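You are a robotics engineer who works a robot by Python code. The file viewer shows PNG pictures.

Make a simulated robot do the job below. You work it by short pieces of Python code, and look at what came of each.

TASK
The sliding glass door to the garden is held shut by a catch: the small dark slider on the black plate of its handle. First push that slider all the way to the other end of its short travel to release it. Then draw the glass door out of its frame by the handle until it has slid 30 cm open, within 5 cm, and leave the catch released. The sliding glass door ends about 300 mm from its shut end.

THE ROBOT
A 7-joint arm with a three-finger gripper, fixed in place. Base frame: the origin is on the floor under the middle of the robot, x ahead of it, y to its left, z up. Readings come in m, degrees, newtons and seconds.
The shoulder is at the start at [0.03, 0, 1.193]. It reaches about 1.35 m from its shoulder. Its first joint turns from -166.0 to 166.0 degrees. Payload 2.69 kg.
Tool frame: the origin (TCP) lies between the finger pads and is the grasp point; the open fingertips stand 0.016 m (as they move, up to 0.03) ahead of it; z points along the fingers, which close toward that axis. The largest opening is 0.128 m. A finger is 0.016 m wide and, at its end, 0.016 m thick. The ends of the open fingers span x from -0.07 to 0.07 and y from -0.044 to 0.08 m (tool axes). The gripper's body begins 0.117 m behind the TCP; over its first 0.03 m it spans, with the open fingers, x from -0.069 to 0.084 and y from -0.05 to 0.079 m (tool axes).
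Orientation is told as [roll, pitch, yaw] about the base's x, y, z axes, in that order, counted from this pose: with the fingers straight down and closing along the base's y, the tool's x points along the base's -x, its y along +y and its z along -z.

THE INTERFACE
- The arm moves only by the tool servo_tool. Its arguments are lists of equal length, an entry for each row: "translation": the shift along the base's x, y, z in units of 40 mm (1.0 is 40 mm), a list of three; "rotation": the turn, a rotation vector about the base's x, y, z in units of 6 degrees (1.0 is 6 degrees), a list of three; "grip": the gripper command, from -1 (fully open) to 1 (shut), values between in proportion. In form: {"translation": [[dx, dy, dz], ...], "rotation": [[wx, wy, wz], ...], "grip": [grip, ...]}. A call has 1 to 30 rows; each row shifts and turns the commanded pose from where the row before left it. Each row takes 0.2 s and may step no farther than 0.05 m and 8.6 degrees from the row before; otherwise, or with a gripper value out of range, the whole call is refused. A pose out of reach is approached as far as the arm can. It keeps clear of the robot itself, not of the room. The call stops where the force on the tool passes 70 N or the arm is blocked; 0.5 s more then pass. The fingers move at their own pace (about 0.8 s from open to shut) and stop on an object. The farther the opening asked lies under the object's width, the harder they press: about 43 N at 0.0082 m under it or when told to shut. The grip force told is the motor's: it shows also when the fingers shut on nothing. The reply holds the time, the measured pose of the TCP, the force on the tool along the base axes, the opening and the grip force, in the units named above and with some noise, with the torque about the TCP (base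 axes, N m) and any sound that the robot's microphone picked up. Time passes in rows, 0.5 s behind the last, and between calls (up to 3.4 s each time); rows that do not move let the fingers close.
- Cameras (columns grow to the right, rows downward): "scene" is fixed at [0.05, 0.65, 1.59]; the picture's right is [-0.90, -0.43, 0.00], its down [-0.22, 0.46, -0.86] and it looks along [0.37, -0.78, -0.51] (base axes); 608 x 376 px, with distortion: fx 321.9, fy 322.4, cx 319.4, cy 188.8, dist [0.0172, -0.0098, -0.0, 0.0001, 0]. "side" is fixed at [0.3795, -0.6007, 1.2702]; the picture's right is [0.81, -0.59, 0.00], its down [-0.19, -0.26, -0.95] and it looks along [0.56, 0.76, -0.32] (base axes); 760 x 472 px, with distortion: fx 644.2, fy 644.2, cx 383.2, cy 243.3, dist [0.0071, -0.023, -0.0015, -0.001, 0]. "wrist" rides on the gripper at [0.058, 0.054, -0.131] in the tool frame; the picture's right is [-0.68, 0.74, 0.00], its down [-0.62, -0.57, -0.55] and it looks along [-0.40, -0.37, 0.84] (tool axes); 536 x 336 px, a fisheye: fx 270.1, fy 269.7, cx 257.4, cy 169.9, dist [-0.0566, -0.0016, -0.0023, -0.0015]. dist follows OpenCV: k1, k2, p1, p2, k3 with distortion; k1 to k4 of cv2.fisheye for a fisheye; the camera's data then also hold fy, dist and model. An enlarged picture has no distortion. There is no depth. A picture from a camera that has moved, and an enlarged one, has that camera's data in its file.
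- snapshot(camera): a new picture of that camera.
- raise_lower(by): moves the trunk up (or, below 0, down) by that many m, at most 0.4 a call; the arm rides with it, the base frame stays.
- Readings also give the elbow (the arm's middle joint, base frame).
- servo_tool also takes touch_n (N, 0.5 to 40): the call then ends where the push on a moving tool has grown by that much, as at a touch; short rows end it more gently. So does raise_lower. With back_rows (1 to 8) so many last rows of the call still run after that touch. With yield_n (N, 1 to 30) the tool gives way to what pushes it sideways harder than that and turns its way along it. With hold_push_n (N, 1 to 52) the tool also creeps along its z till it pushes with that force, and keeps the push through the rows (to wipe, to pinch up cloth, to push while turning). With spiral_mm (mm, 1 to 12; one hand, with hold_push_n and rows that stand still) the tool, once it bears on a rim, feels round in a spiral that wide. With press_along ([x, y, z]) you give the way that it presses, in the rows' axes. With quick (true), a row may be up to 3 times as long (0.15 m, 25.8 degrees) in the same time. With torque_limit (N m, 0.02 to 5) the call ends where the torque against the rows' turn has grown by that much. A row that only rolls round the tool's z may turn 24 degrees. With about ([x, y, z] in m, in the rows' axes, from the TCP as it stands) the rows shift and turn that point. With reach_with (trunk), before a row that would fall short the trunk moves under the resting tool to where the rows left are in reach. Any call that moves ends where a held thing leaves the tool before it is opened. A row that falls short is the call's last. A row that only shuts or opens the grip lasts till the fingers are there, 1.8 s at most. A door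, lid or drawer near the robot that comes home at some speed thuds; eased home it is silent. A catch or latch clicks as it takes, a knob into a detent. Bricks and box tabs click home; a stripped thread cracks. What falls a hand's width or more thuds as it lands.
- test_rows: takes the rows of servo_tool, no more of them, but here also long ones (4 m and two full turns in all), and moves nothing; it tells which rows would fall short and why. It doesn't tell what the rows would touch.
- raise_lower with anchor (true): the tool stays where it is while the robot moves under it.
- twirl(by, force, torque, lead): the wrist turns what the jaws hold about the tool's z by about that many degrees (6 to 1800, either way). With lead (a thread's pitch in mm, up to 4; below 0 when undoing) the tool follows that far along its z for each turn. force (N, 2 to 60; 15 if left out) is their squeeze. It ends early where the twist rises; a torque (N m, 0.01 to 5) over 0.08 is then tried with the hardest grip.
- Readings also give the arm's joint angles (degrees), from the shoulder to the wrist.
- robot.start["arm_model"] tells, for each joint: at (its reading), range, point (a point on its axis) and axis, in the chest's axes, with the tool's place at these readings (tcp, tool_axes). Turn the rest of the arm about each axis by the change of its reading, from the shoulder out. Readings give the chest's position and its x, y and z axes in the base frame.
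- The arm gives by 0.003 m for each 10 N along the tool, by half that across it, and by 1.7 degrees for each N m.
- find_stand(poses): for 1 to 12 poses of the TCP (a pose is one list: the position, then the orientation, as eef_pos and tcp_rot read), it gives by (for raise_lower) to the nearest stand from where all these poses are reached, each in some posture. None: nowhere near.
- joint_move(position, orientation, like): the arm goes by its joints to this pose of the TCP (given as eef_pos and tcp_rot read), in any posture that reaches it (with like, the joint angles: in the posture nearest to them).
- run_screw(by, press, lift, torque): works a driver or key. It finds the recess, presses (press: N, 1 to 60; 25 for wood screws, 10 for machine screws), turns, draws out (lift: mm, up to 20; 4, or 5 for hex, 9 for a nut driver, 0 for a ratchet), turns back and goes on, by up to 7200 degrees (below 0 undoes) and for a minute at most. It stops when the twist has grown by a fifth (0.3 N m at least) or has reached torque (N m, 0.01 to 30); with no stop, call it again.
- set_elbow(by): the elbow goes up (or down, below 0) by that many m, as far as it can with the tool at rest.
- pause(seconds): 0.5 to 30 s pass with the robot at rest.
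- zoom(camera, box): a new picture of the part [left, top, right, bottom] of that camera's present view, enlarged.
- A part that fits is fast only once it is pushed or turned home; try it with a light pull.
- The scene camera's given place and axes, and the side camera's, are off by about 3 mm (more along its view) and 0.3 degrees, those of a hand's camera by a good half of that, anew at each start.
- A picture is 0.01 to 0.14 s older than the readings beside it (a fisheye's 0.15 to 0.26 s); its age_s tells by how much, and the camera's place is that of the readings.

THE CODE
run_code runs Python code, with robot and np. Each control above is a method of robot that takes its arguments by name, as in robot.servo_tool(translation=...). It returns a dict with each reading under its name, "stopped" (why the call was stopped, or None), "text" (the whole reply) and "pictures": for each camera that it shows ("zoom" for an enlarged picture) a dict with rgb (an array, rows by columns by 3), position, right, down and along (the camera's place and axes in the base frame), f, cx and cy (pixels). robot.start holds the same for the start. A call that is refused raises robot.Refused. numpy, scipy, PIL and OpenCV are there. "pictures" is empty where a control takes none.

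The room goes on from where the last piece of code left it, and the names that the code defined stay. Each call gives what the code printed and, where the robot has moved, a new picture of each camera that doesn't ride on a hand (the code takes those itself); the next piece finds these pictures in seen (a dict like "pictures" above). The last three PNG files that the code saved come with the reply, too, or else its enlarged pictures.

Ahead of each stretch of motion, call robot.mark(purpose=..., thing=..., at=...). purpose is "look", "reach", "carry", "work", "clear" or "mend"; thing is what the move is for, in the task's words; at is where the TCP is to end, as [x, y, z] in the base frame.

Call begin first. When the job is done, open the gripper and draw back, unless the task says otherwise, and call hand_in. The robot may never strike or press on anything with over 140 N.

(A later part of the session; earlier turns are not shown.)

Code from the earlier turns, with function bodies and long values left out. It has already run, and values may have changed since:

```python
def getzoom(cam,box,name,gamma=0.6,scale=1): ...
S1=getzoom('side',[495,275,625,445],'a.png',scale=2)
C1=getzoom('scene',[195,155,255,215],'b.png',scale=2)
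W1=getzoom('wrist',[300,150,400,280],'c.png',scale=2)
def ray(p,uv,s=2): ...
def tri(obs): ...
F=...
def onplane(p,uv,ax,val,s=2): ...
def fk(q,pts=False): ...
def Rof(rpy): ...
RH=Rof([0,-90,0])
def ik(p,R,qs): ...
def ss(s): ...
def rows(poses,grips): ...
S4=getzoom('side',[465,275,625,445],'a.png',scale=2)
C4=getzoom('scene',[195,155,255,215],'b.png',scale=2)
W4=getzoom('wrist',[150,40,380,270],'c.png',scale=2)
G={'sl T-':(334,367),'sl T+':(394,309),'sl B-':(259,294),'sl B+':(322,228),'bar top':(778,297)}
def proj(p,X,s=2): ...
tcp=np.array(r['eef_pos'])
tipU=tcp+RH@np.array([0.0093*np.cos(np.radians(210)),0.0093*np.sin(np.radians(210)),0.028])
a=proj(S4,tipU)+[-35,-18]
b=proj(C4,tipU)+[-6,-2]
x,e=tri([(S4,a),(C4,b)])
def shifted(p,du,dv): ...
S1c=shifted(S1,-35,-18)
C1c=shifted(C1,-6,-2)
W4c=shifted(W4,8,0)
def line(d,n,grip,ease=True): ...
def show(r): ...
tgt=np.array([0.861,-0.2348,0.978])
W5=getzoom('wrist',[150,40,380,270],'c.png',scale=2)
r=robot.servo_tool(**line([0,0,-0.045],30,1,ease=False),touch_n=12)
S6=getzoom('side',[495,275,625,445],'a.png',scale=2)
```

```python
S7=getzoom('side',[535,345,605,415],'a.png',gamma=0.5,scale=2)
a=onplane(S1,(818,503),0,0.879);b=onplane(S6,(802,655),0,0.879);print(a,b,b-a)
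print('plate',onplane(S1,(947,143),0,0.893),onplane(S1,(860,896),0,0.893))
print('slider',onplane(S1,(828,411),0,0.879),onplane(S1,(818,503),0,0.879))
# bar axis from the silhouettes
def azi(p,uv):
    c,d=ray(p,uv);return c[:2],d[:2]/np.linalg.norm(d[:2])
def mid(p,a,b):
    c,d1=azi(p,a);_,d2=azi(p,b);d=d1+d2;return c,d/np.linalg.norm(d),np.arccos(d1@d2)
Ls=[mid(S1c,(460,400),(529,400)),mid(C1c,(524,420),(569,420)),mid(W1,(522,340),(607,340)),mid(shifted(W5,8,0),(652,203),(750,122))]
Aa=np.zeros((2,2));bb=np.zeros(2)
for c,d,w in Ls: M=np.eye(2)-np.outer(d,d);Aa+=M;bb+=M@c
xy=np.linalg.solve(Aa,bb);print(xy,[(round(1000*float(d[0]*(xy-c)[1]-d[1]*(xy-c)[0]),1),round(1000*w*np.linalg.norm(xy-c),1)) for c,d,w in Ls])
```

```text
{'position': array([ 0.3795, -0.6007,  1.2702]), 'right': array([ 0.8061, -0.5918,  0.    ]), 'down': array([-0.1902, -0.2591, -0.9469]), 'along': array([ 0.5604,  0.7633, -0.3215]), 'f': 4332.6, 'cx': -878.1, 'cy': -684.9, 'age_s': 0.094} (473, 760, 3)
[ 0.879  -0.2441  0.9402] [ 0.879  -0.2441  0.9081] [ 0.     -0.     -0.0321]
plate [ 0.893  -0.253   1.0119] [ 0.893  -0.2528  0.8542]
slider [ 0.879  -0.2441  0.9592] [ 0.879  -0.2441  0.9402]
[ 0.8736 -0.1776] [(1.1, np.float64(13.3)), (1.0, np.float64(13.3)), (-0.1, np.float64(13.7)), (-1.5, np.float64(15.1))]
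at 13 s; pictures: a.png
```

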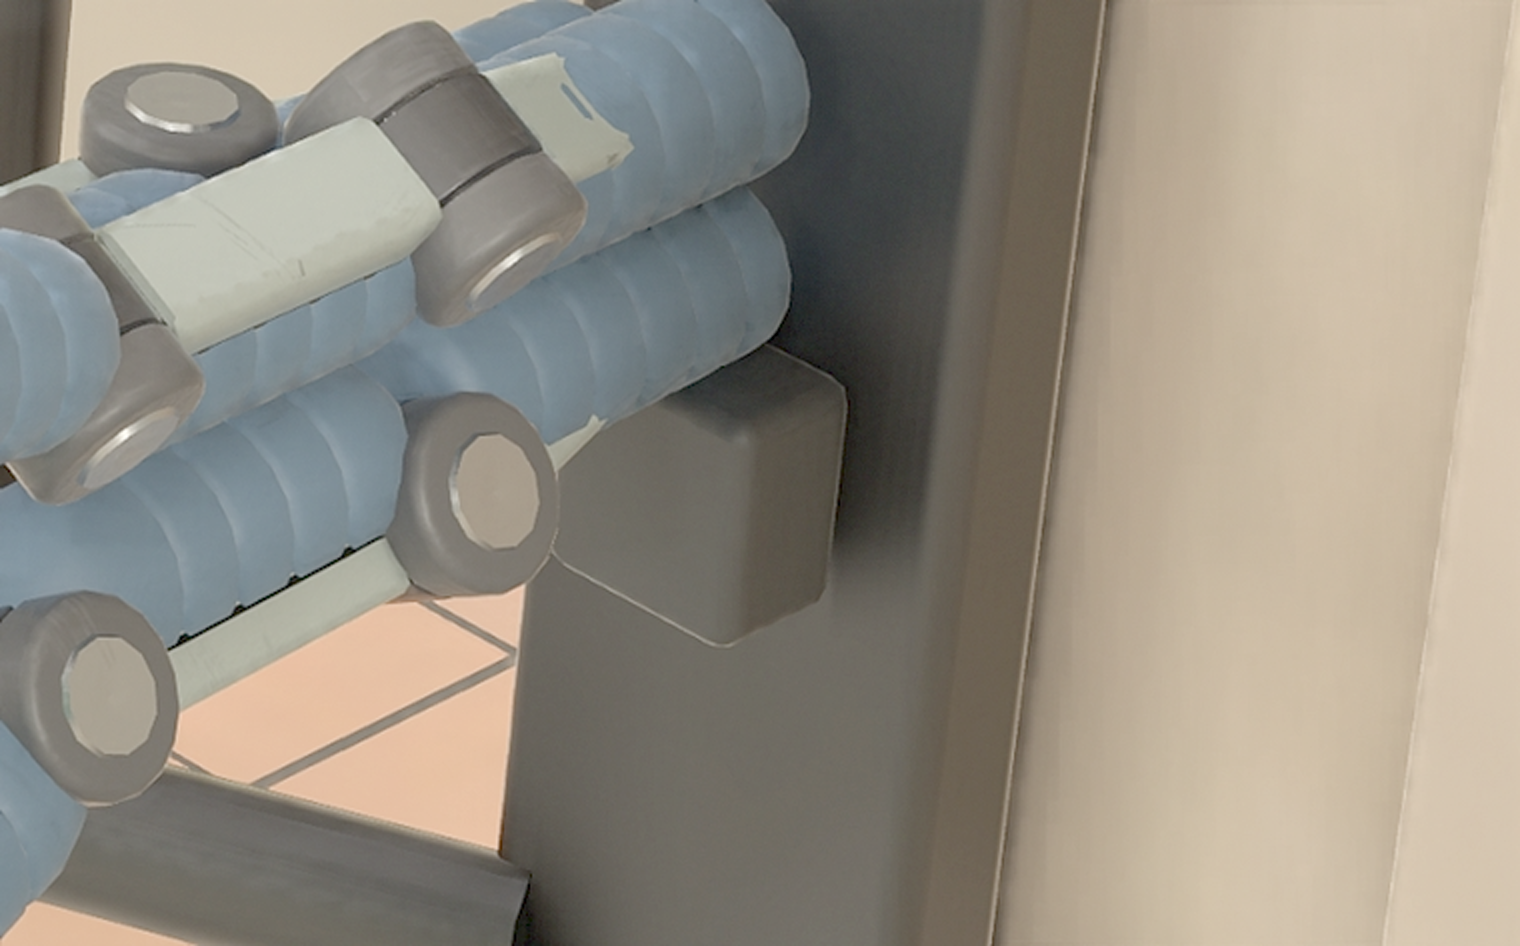

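```python
start=np.array([0.8612,-0.2335,0.9410]);goal=np.array([0.863,-0.1835,0.940])
N=14;poses=[];gr=[]
for i in range(N+1):
    t=i/N;u=0.5*t+0.5*ss(t)
    p=start+np.array([(goal[0]-start[0])*u-0.044*np.sin(np.pi*u),(goal[1]-start[1])*ss((u-0.15)/0.6),(goal[2]-start[2])*u+0.004*np.sin(np.pi*u**0.5)])
    poses.append((p,RH));g=1-0.88*ss((t-0.2)/0.35)
    if i: gr.append(g)
    rho=max(0.0093,(1-g)*0.032+0.008)
    dist=lambda y:np.hypot(max(0,0.872-(p[0]+0.03)),max(0,abs(y+0.178)-0.008))-0.007
    print(p,round(g,2),round(dist(p[1]+rho),4),round(dist(p[1]-rho/2),4))
B=rows(poses,gr)
robot.mark(purpose='reach',thing='the handle of the sliding glass door',at=goal.tolist())
r=robot.servo_tool(**B);print(r['text'])
S8=getzoom('side',[465,275,625,445],'a.png',scale=2)
C8=getzoom('scene',[195,155,255,215],'b.png',scale=2)
W8=getzoom('wrist',[150,40,380,270],'c.png',scale=2)
```

```text
[ 0.8612 -0.2335  0.941 ] 1.0 0.0312 0.0452
[ 0.8554 -0.2335  0.9434] 1.0 0.0312 0.0452
[ 0.8479 -0.2335  0.9442] 1.0 0.0312 0.0452
[ 0.8396 -0.2334  0.9447] 1.0 0.0312 0.0451
[ 0.8313 -0.2303  0.9448] 0.87 0.0268 0.0446
[ 0.8243 -0.2233  0.9446] 0.63 0.0178 0.0435
[ 0.8196 -0.2133  0.9442] 0.36 0.0154 0.0401
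[ 0.8181 -0.2023  0.9437] 0.17 0.017 0.0342
[ 0.82   -0.1924  0.9431] 0.12 0.019 0.0259
[ 0.8249 -0.1856  0.9424] 0.12 0.0197 0.0176
[ 0.8322 -0.1835  0.9418] 0.12 0.0177 0.0114
[ 0.8408 -0.1835  0.9412] 0.12 0.0157 0.0086
[ 0.8493 -0.1835  0.9407] 0.12 0.0157 0.0086
[ 0.857  -0.1835  0.9403] 0.12 0.0157 0.0086
[ 0.863  -0.1835  0.94  ] 0.12 0.0157 0.0086
time: 16.2
eef_pos: [0.863, -0.1853, 0.9383]
tcp_rot: [-47.4, -89.7, 47.3]
contact_force: [0.6, 0.1, 0.0]
moment: [0.01, -0.04, -0.03]
grip_width: 0.0565
grasp_force: 0.1
joint angles: [18.4, 23.0, 65.2, 74.0, -19.1, -73.0, 5.6]
elbow: [0.3969, -0.1236, 1.4099]
joints allow a turn about the tool's z of: [160.0, -180.0]
trunk travel left (down, up): [-0.14, 0.21]
chest position: [0.0005, 0.0006, 1.1936]
chest axes: [[1.0, 0.0, -0.0003], [0.0, 1.0, 0.0], [0.0003, 0.0, 1.0]]
{'position': array([ 0.3795, -0.6007,  1.2702]), 'right': array([ 0.8061, -0.5918,  0.    ]), 'down': array([-0.1902, -0.2591, -0.9469]), 'along': array([ 0.5604,  0.7633, -0.3215]), 'f': 1786.2, 'cx': -69.4, 'cy': -88.1, 'age_s': 0.079} (473, 760, 3)
{'position': array([0.05, 0.65, 1.59]), 'right': array([-0.9047, -0.426 ,  0.    ]), 'down': array([-0.2175,  0.4618, -0.8599]), 'along': array([ 0.3663, -0.778 , -0.5105]), 'f': 2033.4, 'cx': 899.0, 'cy': 212.6, 'age_s': 0.096} (378, 608, 3)
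{'position': array([ 0.7306, -0.1298,  0.8796]), 'right': array([0.0019, 0.7392, 0.6734]), 'down': array([-0.5468, -0.563 ,  0.6196]), 'along': array([ 0.8372, -0.3695,  0.4032]), 'f': 521.1, 'cx': 246.7, 'cy': 308.7, 'age_s': 0.188} (536, 536, 3)
at 16 s; pictures: scene, side, a.png, b.png, c.png
```

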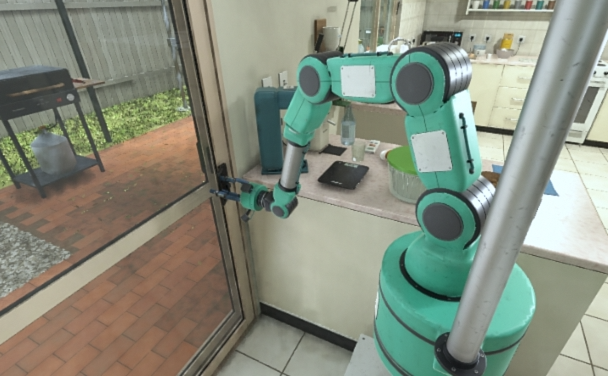

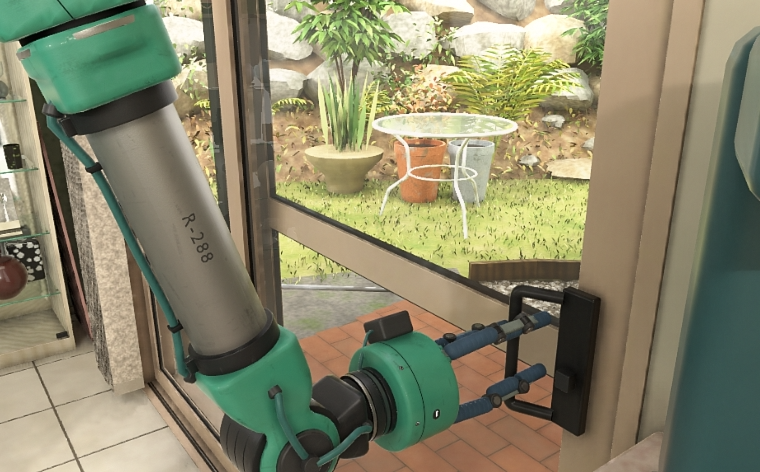

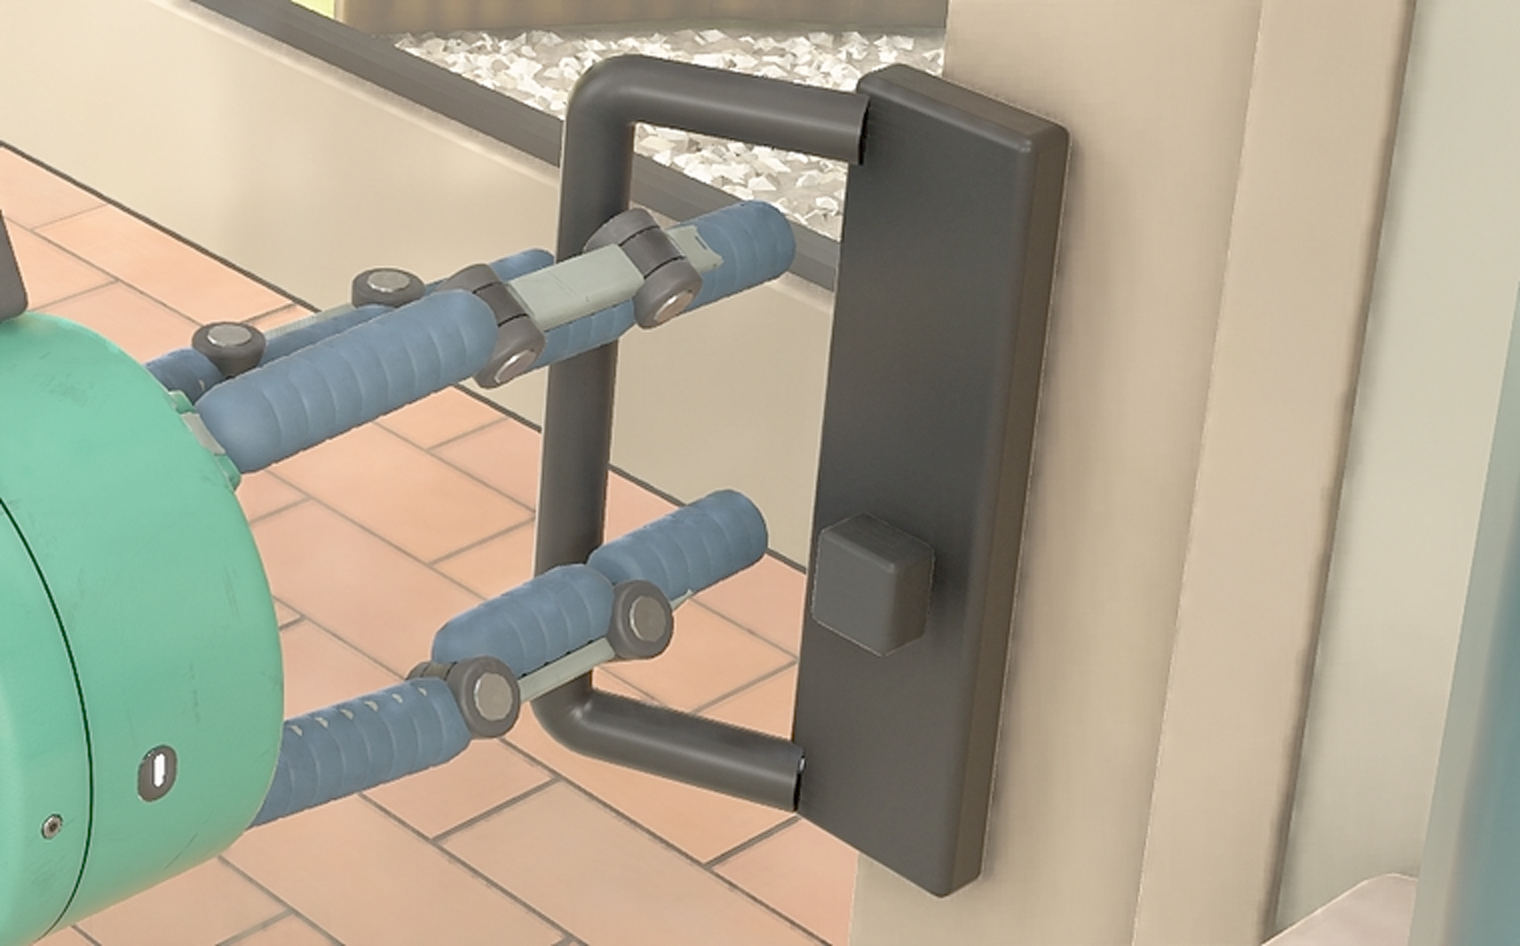

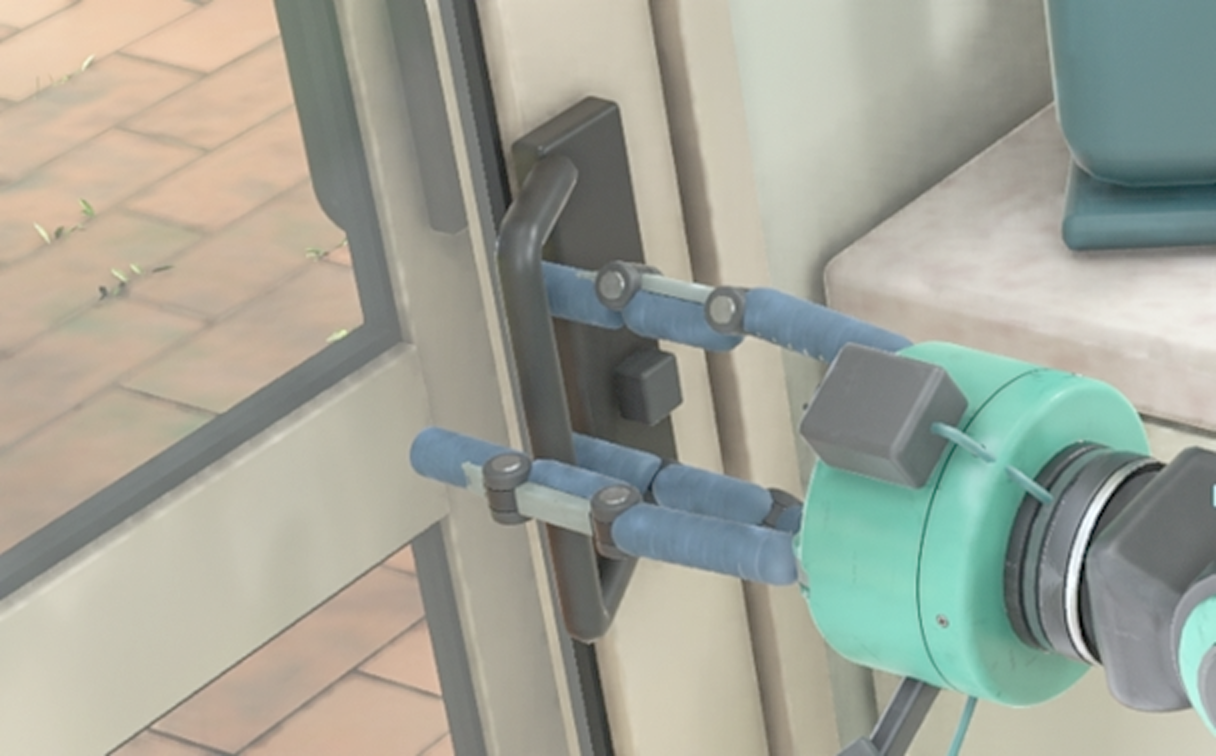

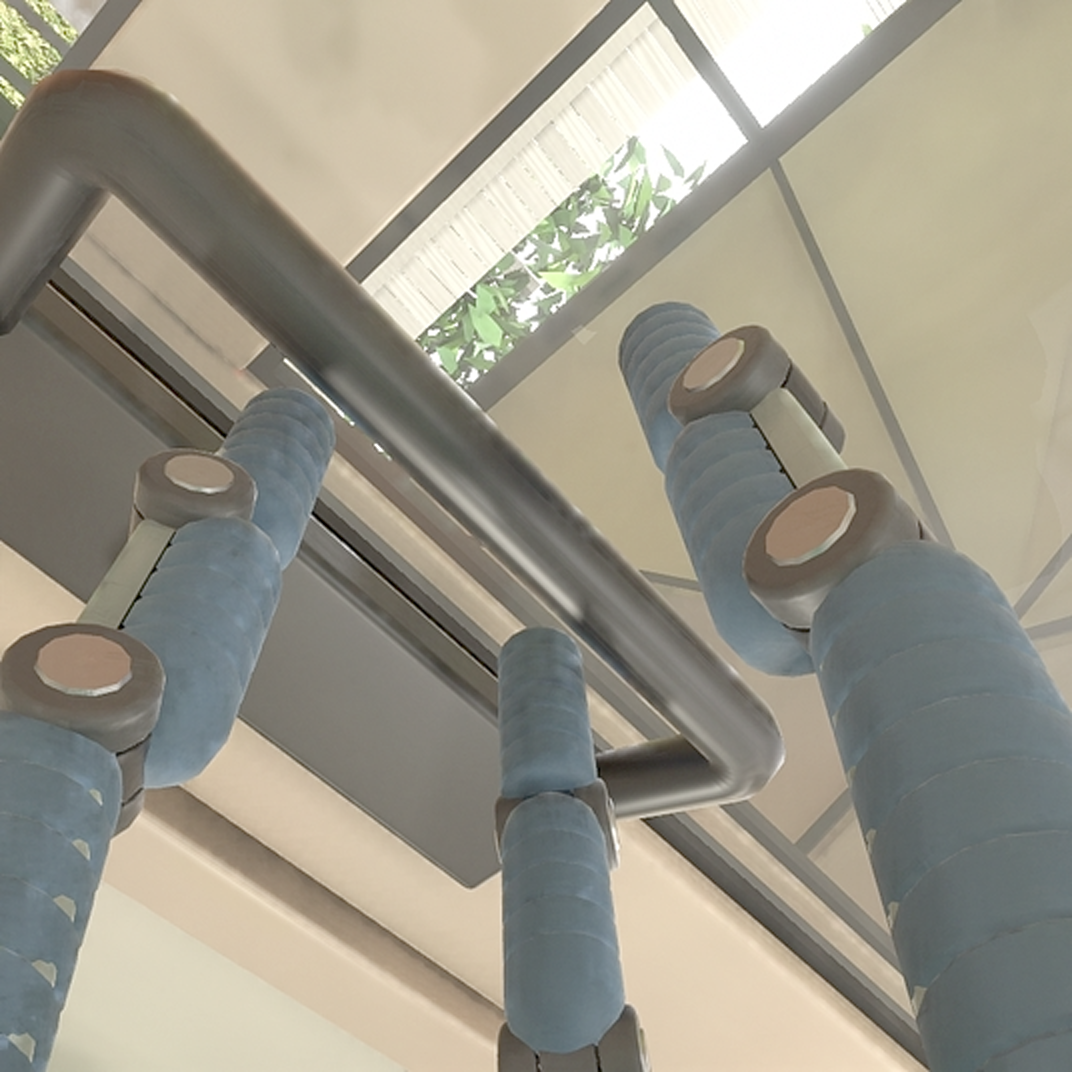

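```python
robot.mark(purpose='reach',thing='the handle of the sliding glass door',at=[0.863,-0.1835,0.939])
r=robot.servo_tool(**line([0,0.0015,0],4,[0.4,0.65,1,1]));print(r['text'])
g0=np.array(r['eef_pos'])
print(robot.test_rows(**line([0,0.3,0],30,1))['text'])
S9=getzoom('side',[465,275,625,445],'a.png',scale=1)
W9=getzoom('wrist',[150,40,380,270],'c.png',scale=1)
```

```text
time: 17.9
eef_pos: [0.8631, -0.1838, 0.9385]
tcp_rot: [60.9, -89.8, -61.3]
contact_force: [0.8, -2.2, 1.0]
moment: [0.12, 0.01, -0.02]
grip_width: 0.0226
grasp_force: 39.5
joint angles: [18.2, 23.0, 65.2, 74.0, -18.8, -73.0, 5.9]
elbow: [0.3949, -0.1201, 1.4096]
joints allow a turn about the tool's z of: [160.0, -180.0]
trunk travel left (down, up): [-0.14, 0.21]
chest position: [0.0003, 0.0005, 1.1936]
chest axes: [[1.0, 0.0, -0.0001], [0.0, 1.0, 0.0001], [0.0001, -0.0001, 1.0]]
every row is in reach
{'position': array([ 0.3795, -0.6007,  1.2702]), 'right': array([ 0.8061, -0.5918,  0.    ]), 'down': array([-0.1902, -0.2591, -0.9469]), 'along': array([ 0.5604,  0.7633, -0.3215]), 'f': 1786.2, 'cx': -69.4, 'cy': -88.1, 'age_s': 0.098} (473, 760, 3)
{'position': array([ 0.7313, -0.1275,  0.8804]), 'right': array([0.0031, 0.7339, 0.6792]), 'down': array([-0.5493, -0.5663,  0.6145]), 'along': array([ 0.8356, -0.375 ,  0.4013]), 'f': 521.1, 'cx': 246.7, 'cy': 308.7, 'age_s': 0.174} (536, 536, 3)
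at 18 s; pictures: scene, side, a.png, c.png
```

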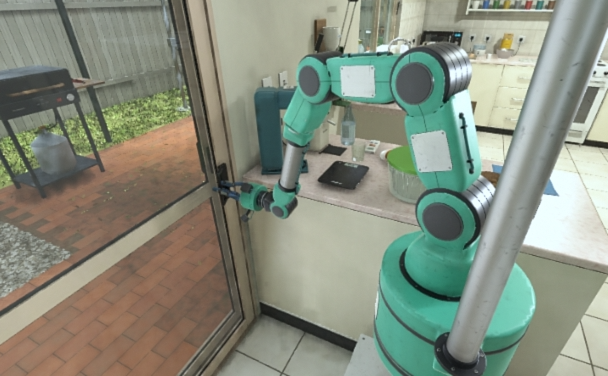

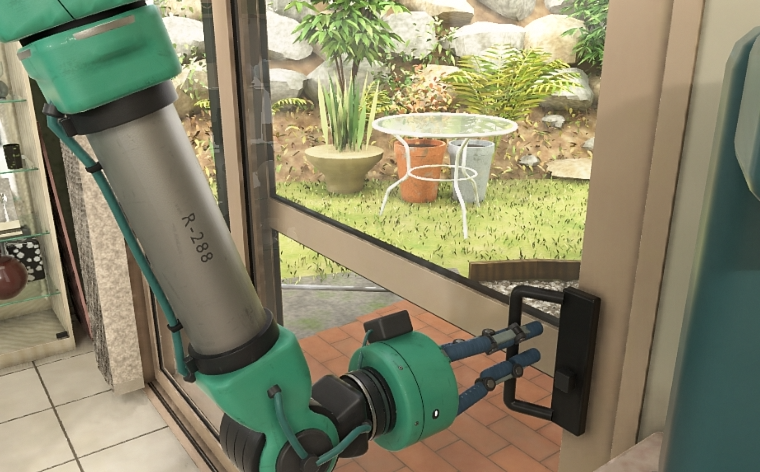

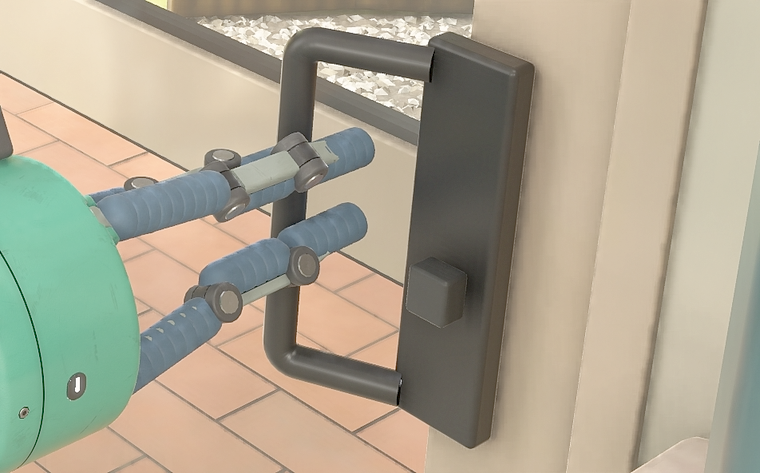

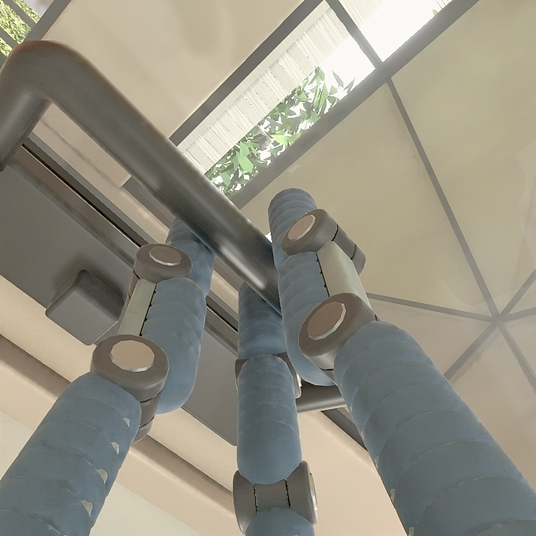

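```python
robot.mark(purpose='work',thing='the sliding glass door, by its handle',at=(g0+[0,0.30,0]).tolist())
r=robot.servo_tool(**line([0,0.035,0],8,1,ease=False),touch_n=40);print(r['text'])
if r['stopped'] is None and r['eef_pos'][1]-g0[1]>0.022:
    r=robot.servo_tool(**line([0,0.268,0],24,1),yield_n=8);print(r['text'])
print(np.array(r['eef_pos'])-g0)
W10=getzoom('wrist',[150,40,380,270],'c.png',scale=1)
```

```text
time: 20.0
eef_pos: [0.8624, -0.1517, 0.9379]
tcp_rot: [54.4, -89.7, -55.0]
contact_force: [2.2, -10.8, 0.0]
moment: [0.13, 0.56, -0.09]
grip_width: 0.0226
grasp_force: 38.8
joint angles: [14.9, 22.1, 65.8, 75.1, -15.0, -73.4, 4.6]
elbow: [0.3996, -0.0954, 1.4125]
joints allow a turn about the tool's z of: [170.0, -180.0]
trunk travel left (down, up): [-0.14, 0.21]
chest position: [0.0004, 0.0002, 1.1936]
chest axes: [[1.0, 0.0, -0.0002], [0.0, 1.0, 0.0004], [0.0002, -0.0004, 1.0]]
time: 25.1
eef_pos: [0.864, 0.1149, 0.9389]
tcp_rot: [60.7, -89.6, -61.3]
contact_force: [2.2, -13.7, 0.4]
moment: [0.07, -0.41, -0.15]
grip_width: 0.0226
grasp_force: 38.5
joint angles: [-12.2, 21.6, 66.2, 75.7, 13.3, -73.8, -3.5]
elbow: [0.3983, 0.0795, 1.4166]
joints allow a turn about the tool's z of: [170.0, -170.0]
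trunk travel left (down, up): [-0.14, 0.21]
chest position: [0.0011, -0.0006, 1.193]
chest axes: [[1.0, 0.0, -0.0002], [0.0, 1.0, 0.0006], [0.0002, -0.0006, 1.0]]
[0.0009 0.2987 0.0004]
{'position': array([0.732 , 0.1718, 0.8798]), 'right': array([0.0089, 0.7329, 0.6803]), 'down': array([-0.5503, -0.5645,  0.6153]), 'along': array([ 0.8349, -0.3798,  0.3982]), 'f': 521.1, 'cx': 246.7, 'cy': 308.7, 'age_s': 0.184} (536, 536, 3)
at 25 s; pictures: scene, side, c.png
```

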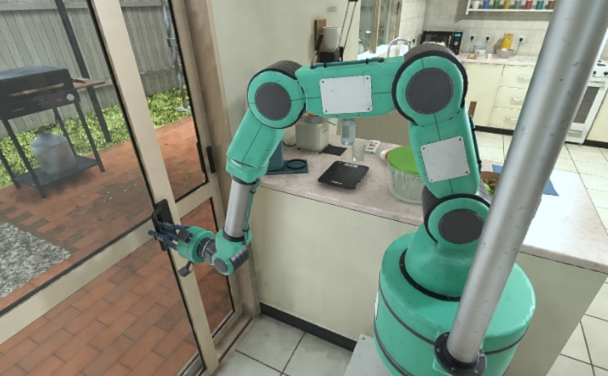

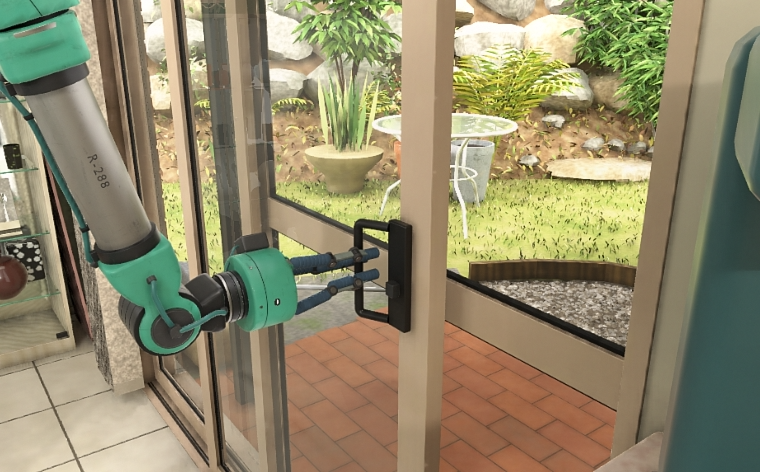

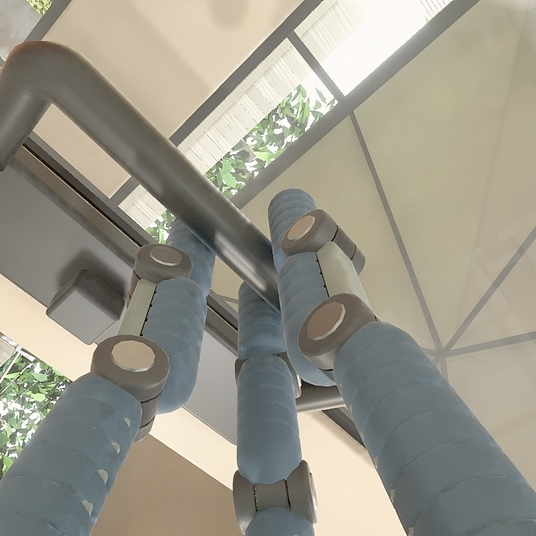

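```python
here=np.array(r['eef_pos'])
robot.mark(purpose='clear',thing='the handle of the sliding glass door',at=(here+[-0.13,0,0]).tolist())
a=line([0,-0.003,0],4,0.1);b=line([-0.13,0,0],10,[0.1,0.1,0.1,0.1,-0.2,-0.6,-1,-1,-1,-1])
r=robot.servo_tool(**{k:a[k]+b[k] for k in a});print(r['text'])
S11=getzoom('side',[335,210,435,340],'a.png',scale=2)
C11=getzoom('scene',[130,190,200,260],'b.png',scale=2)
```

```text
time: 30.1
eef_pos: [0.7333, 0.1189, 0.9391]
tcp_rot: [118.0, -89.9, -118.1]
contact_force: [-0.4, -0.4, 0.4]
moment: [0.02, -0.01, 0.01]
grip_width: 0.1278
grasp_force: 0.1
joint angles: [-15.6, 12.4, 73.1, 88.0, 15.7, -83.9, -1.6]
elbow: [0.3545, 0.0919, 1.4376]
joints allow a turn about the tool's z of: [170.0, -170.0]
trunk travel left (down, up): [-0.14, 0.21]
chest position: [0.0011, -0.0001, 1.1933]
chest axes: [[1.0, 0.0, -0.0002], [0.0, 1.0, 0.0], [0.0002, 0.0, 1.0]]
{'position': array([ 0.3795, -0.6007,  1.2702]), 'right': array([ 0.8061, -0.5918,  0.    ]), 'down': array([-0.1902, -0.2591, -0.9469]), 'along': array([ 0.5604,  0.7633, -0.3215]), 'f': 2340.5, 'cx': 373.4, 'cy': 120.8, 'age_s': 0.075} (473, 760, 3)
{'position': array([0.05, 0.65, 1.59]), 'right': array([-0.9047, -0.426 ,  0.    ]), 'down': array([-0.2175,  0.4618, -0.8599]), 'along': array([ 0.3663, -0.778 , -0.5105]), 'f': 1743.6, 'cx': 1136.9, 'cy': -6.5, 'age_s': 0.092} (378, 608, 3)
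at 30 s; pictures: scene, side, a.png, b.png
```

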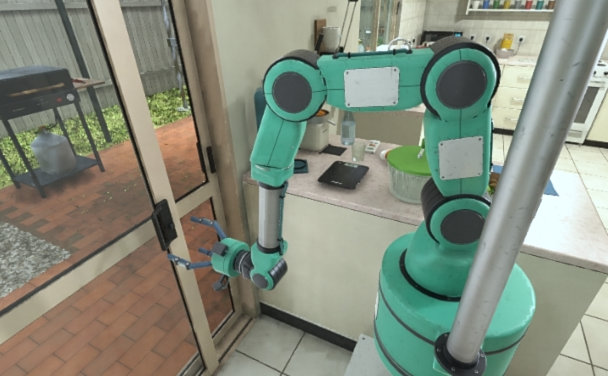

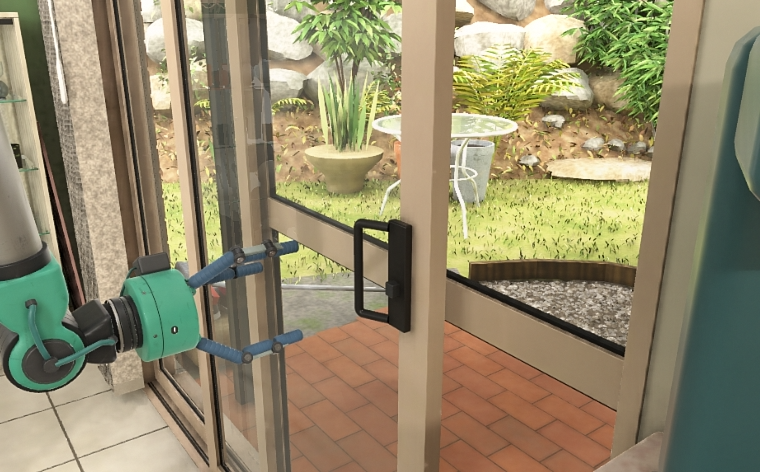

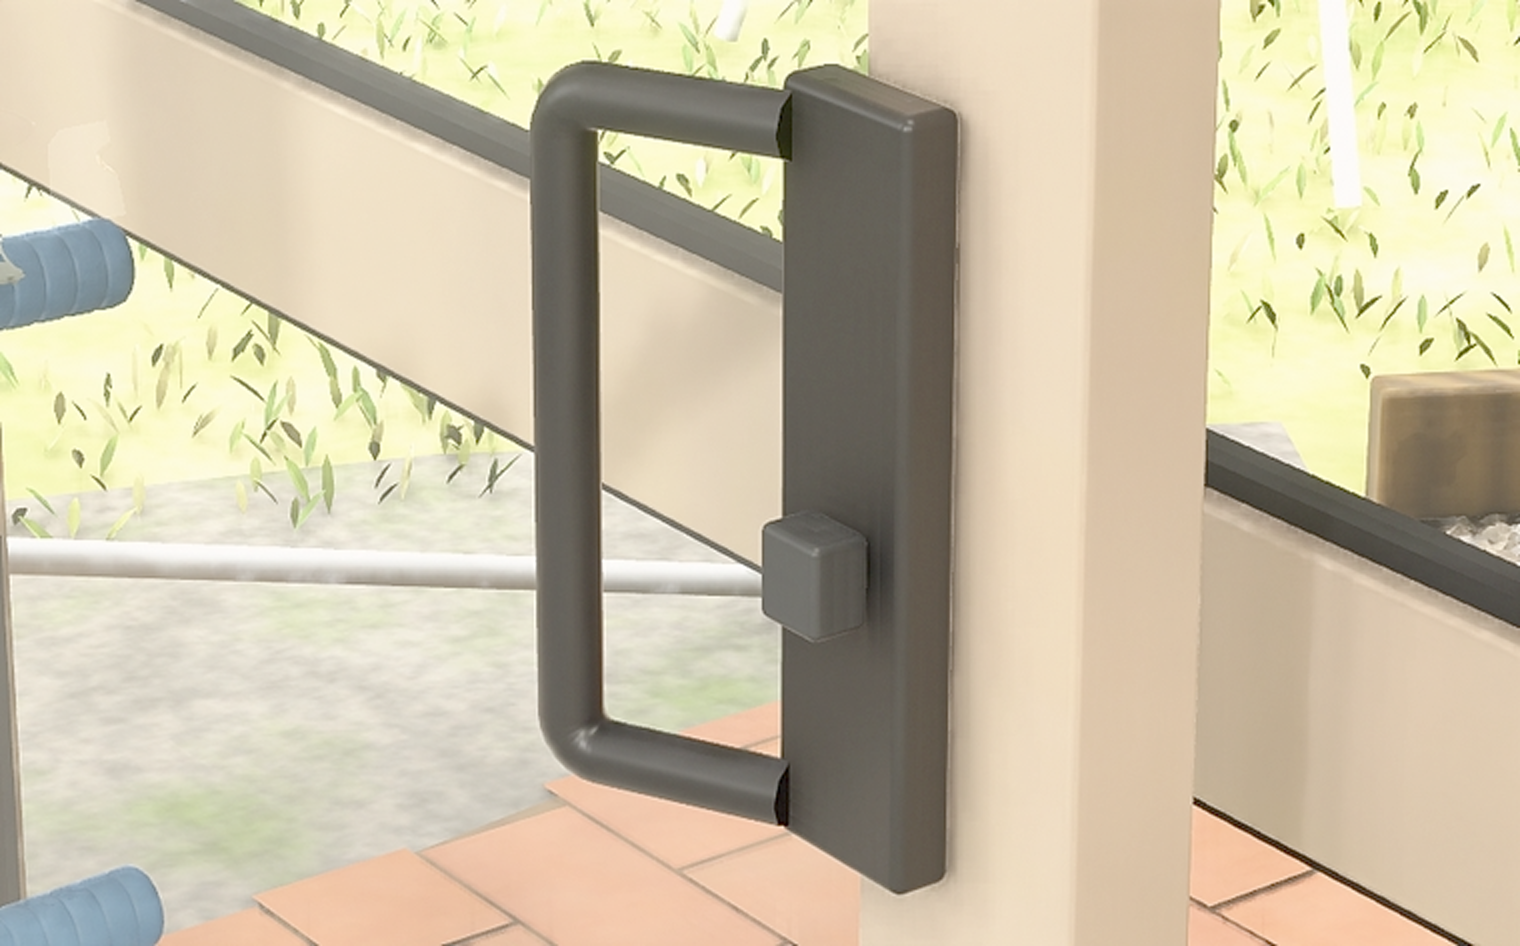

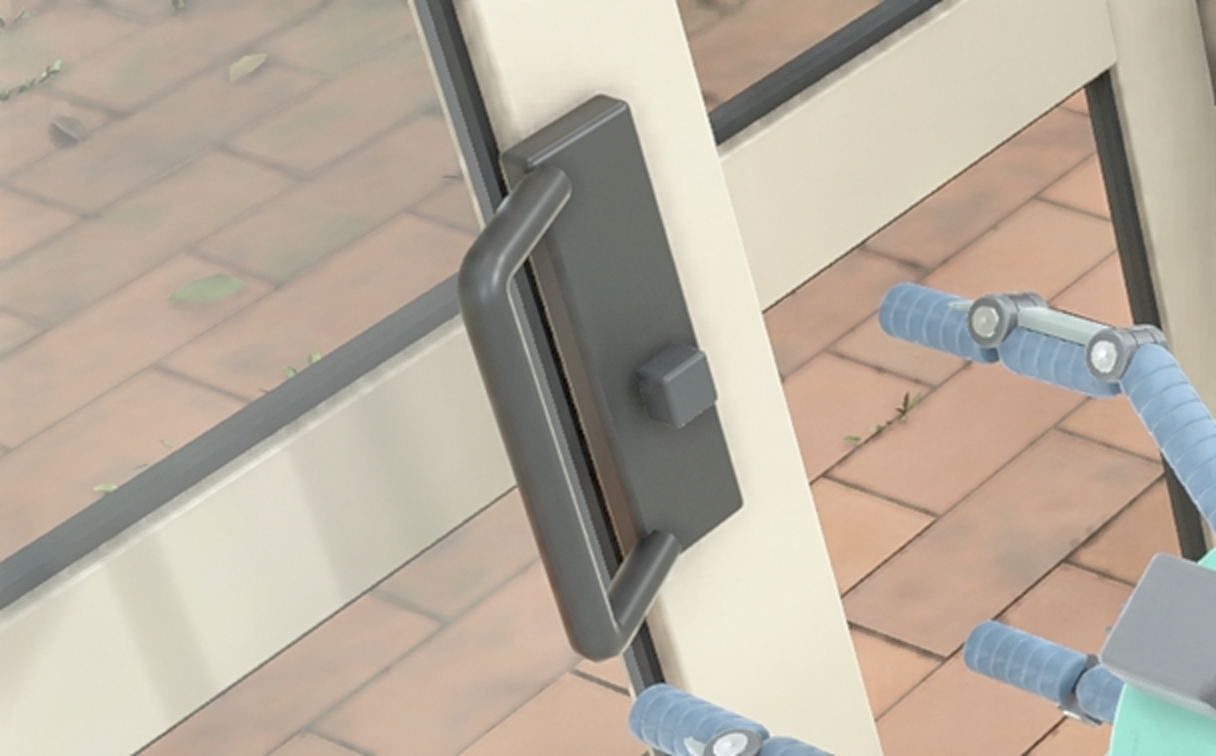

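```python
for k,s,c in (('plate T-',(908,128),(626,106)),('plate B-',(899,893),(743,505)),('sl B-',(814,641),(717,398))):
    x,e=tri([(S11,s),(C11,c)]);x0,_=tri([(S1,F[k][0]),(C1,F[k][1])]);print(k,x-x0,e)
```

```text
plate T- [-0.0014  0.3006  0.0007] [np.float64(0.1), np.float64(0.1)]
plate B- [-0.0006  0.3006  0.0001] [np.float64(0.1), np.float64(0.1)]
sl B- [-0.0018  0.3005 -0.0311] [np.float64(0.2), np.float64(0.2)]
at 30 s; pictures: none, as the robot has not moved
```

Request:
hand_in()

```text
Handed in.
```

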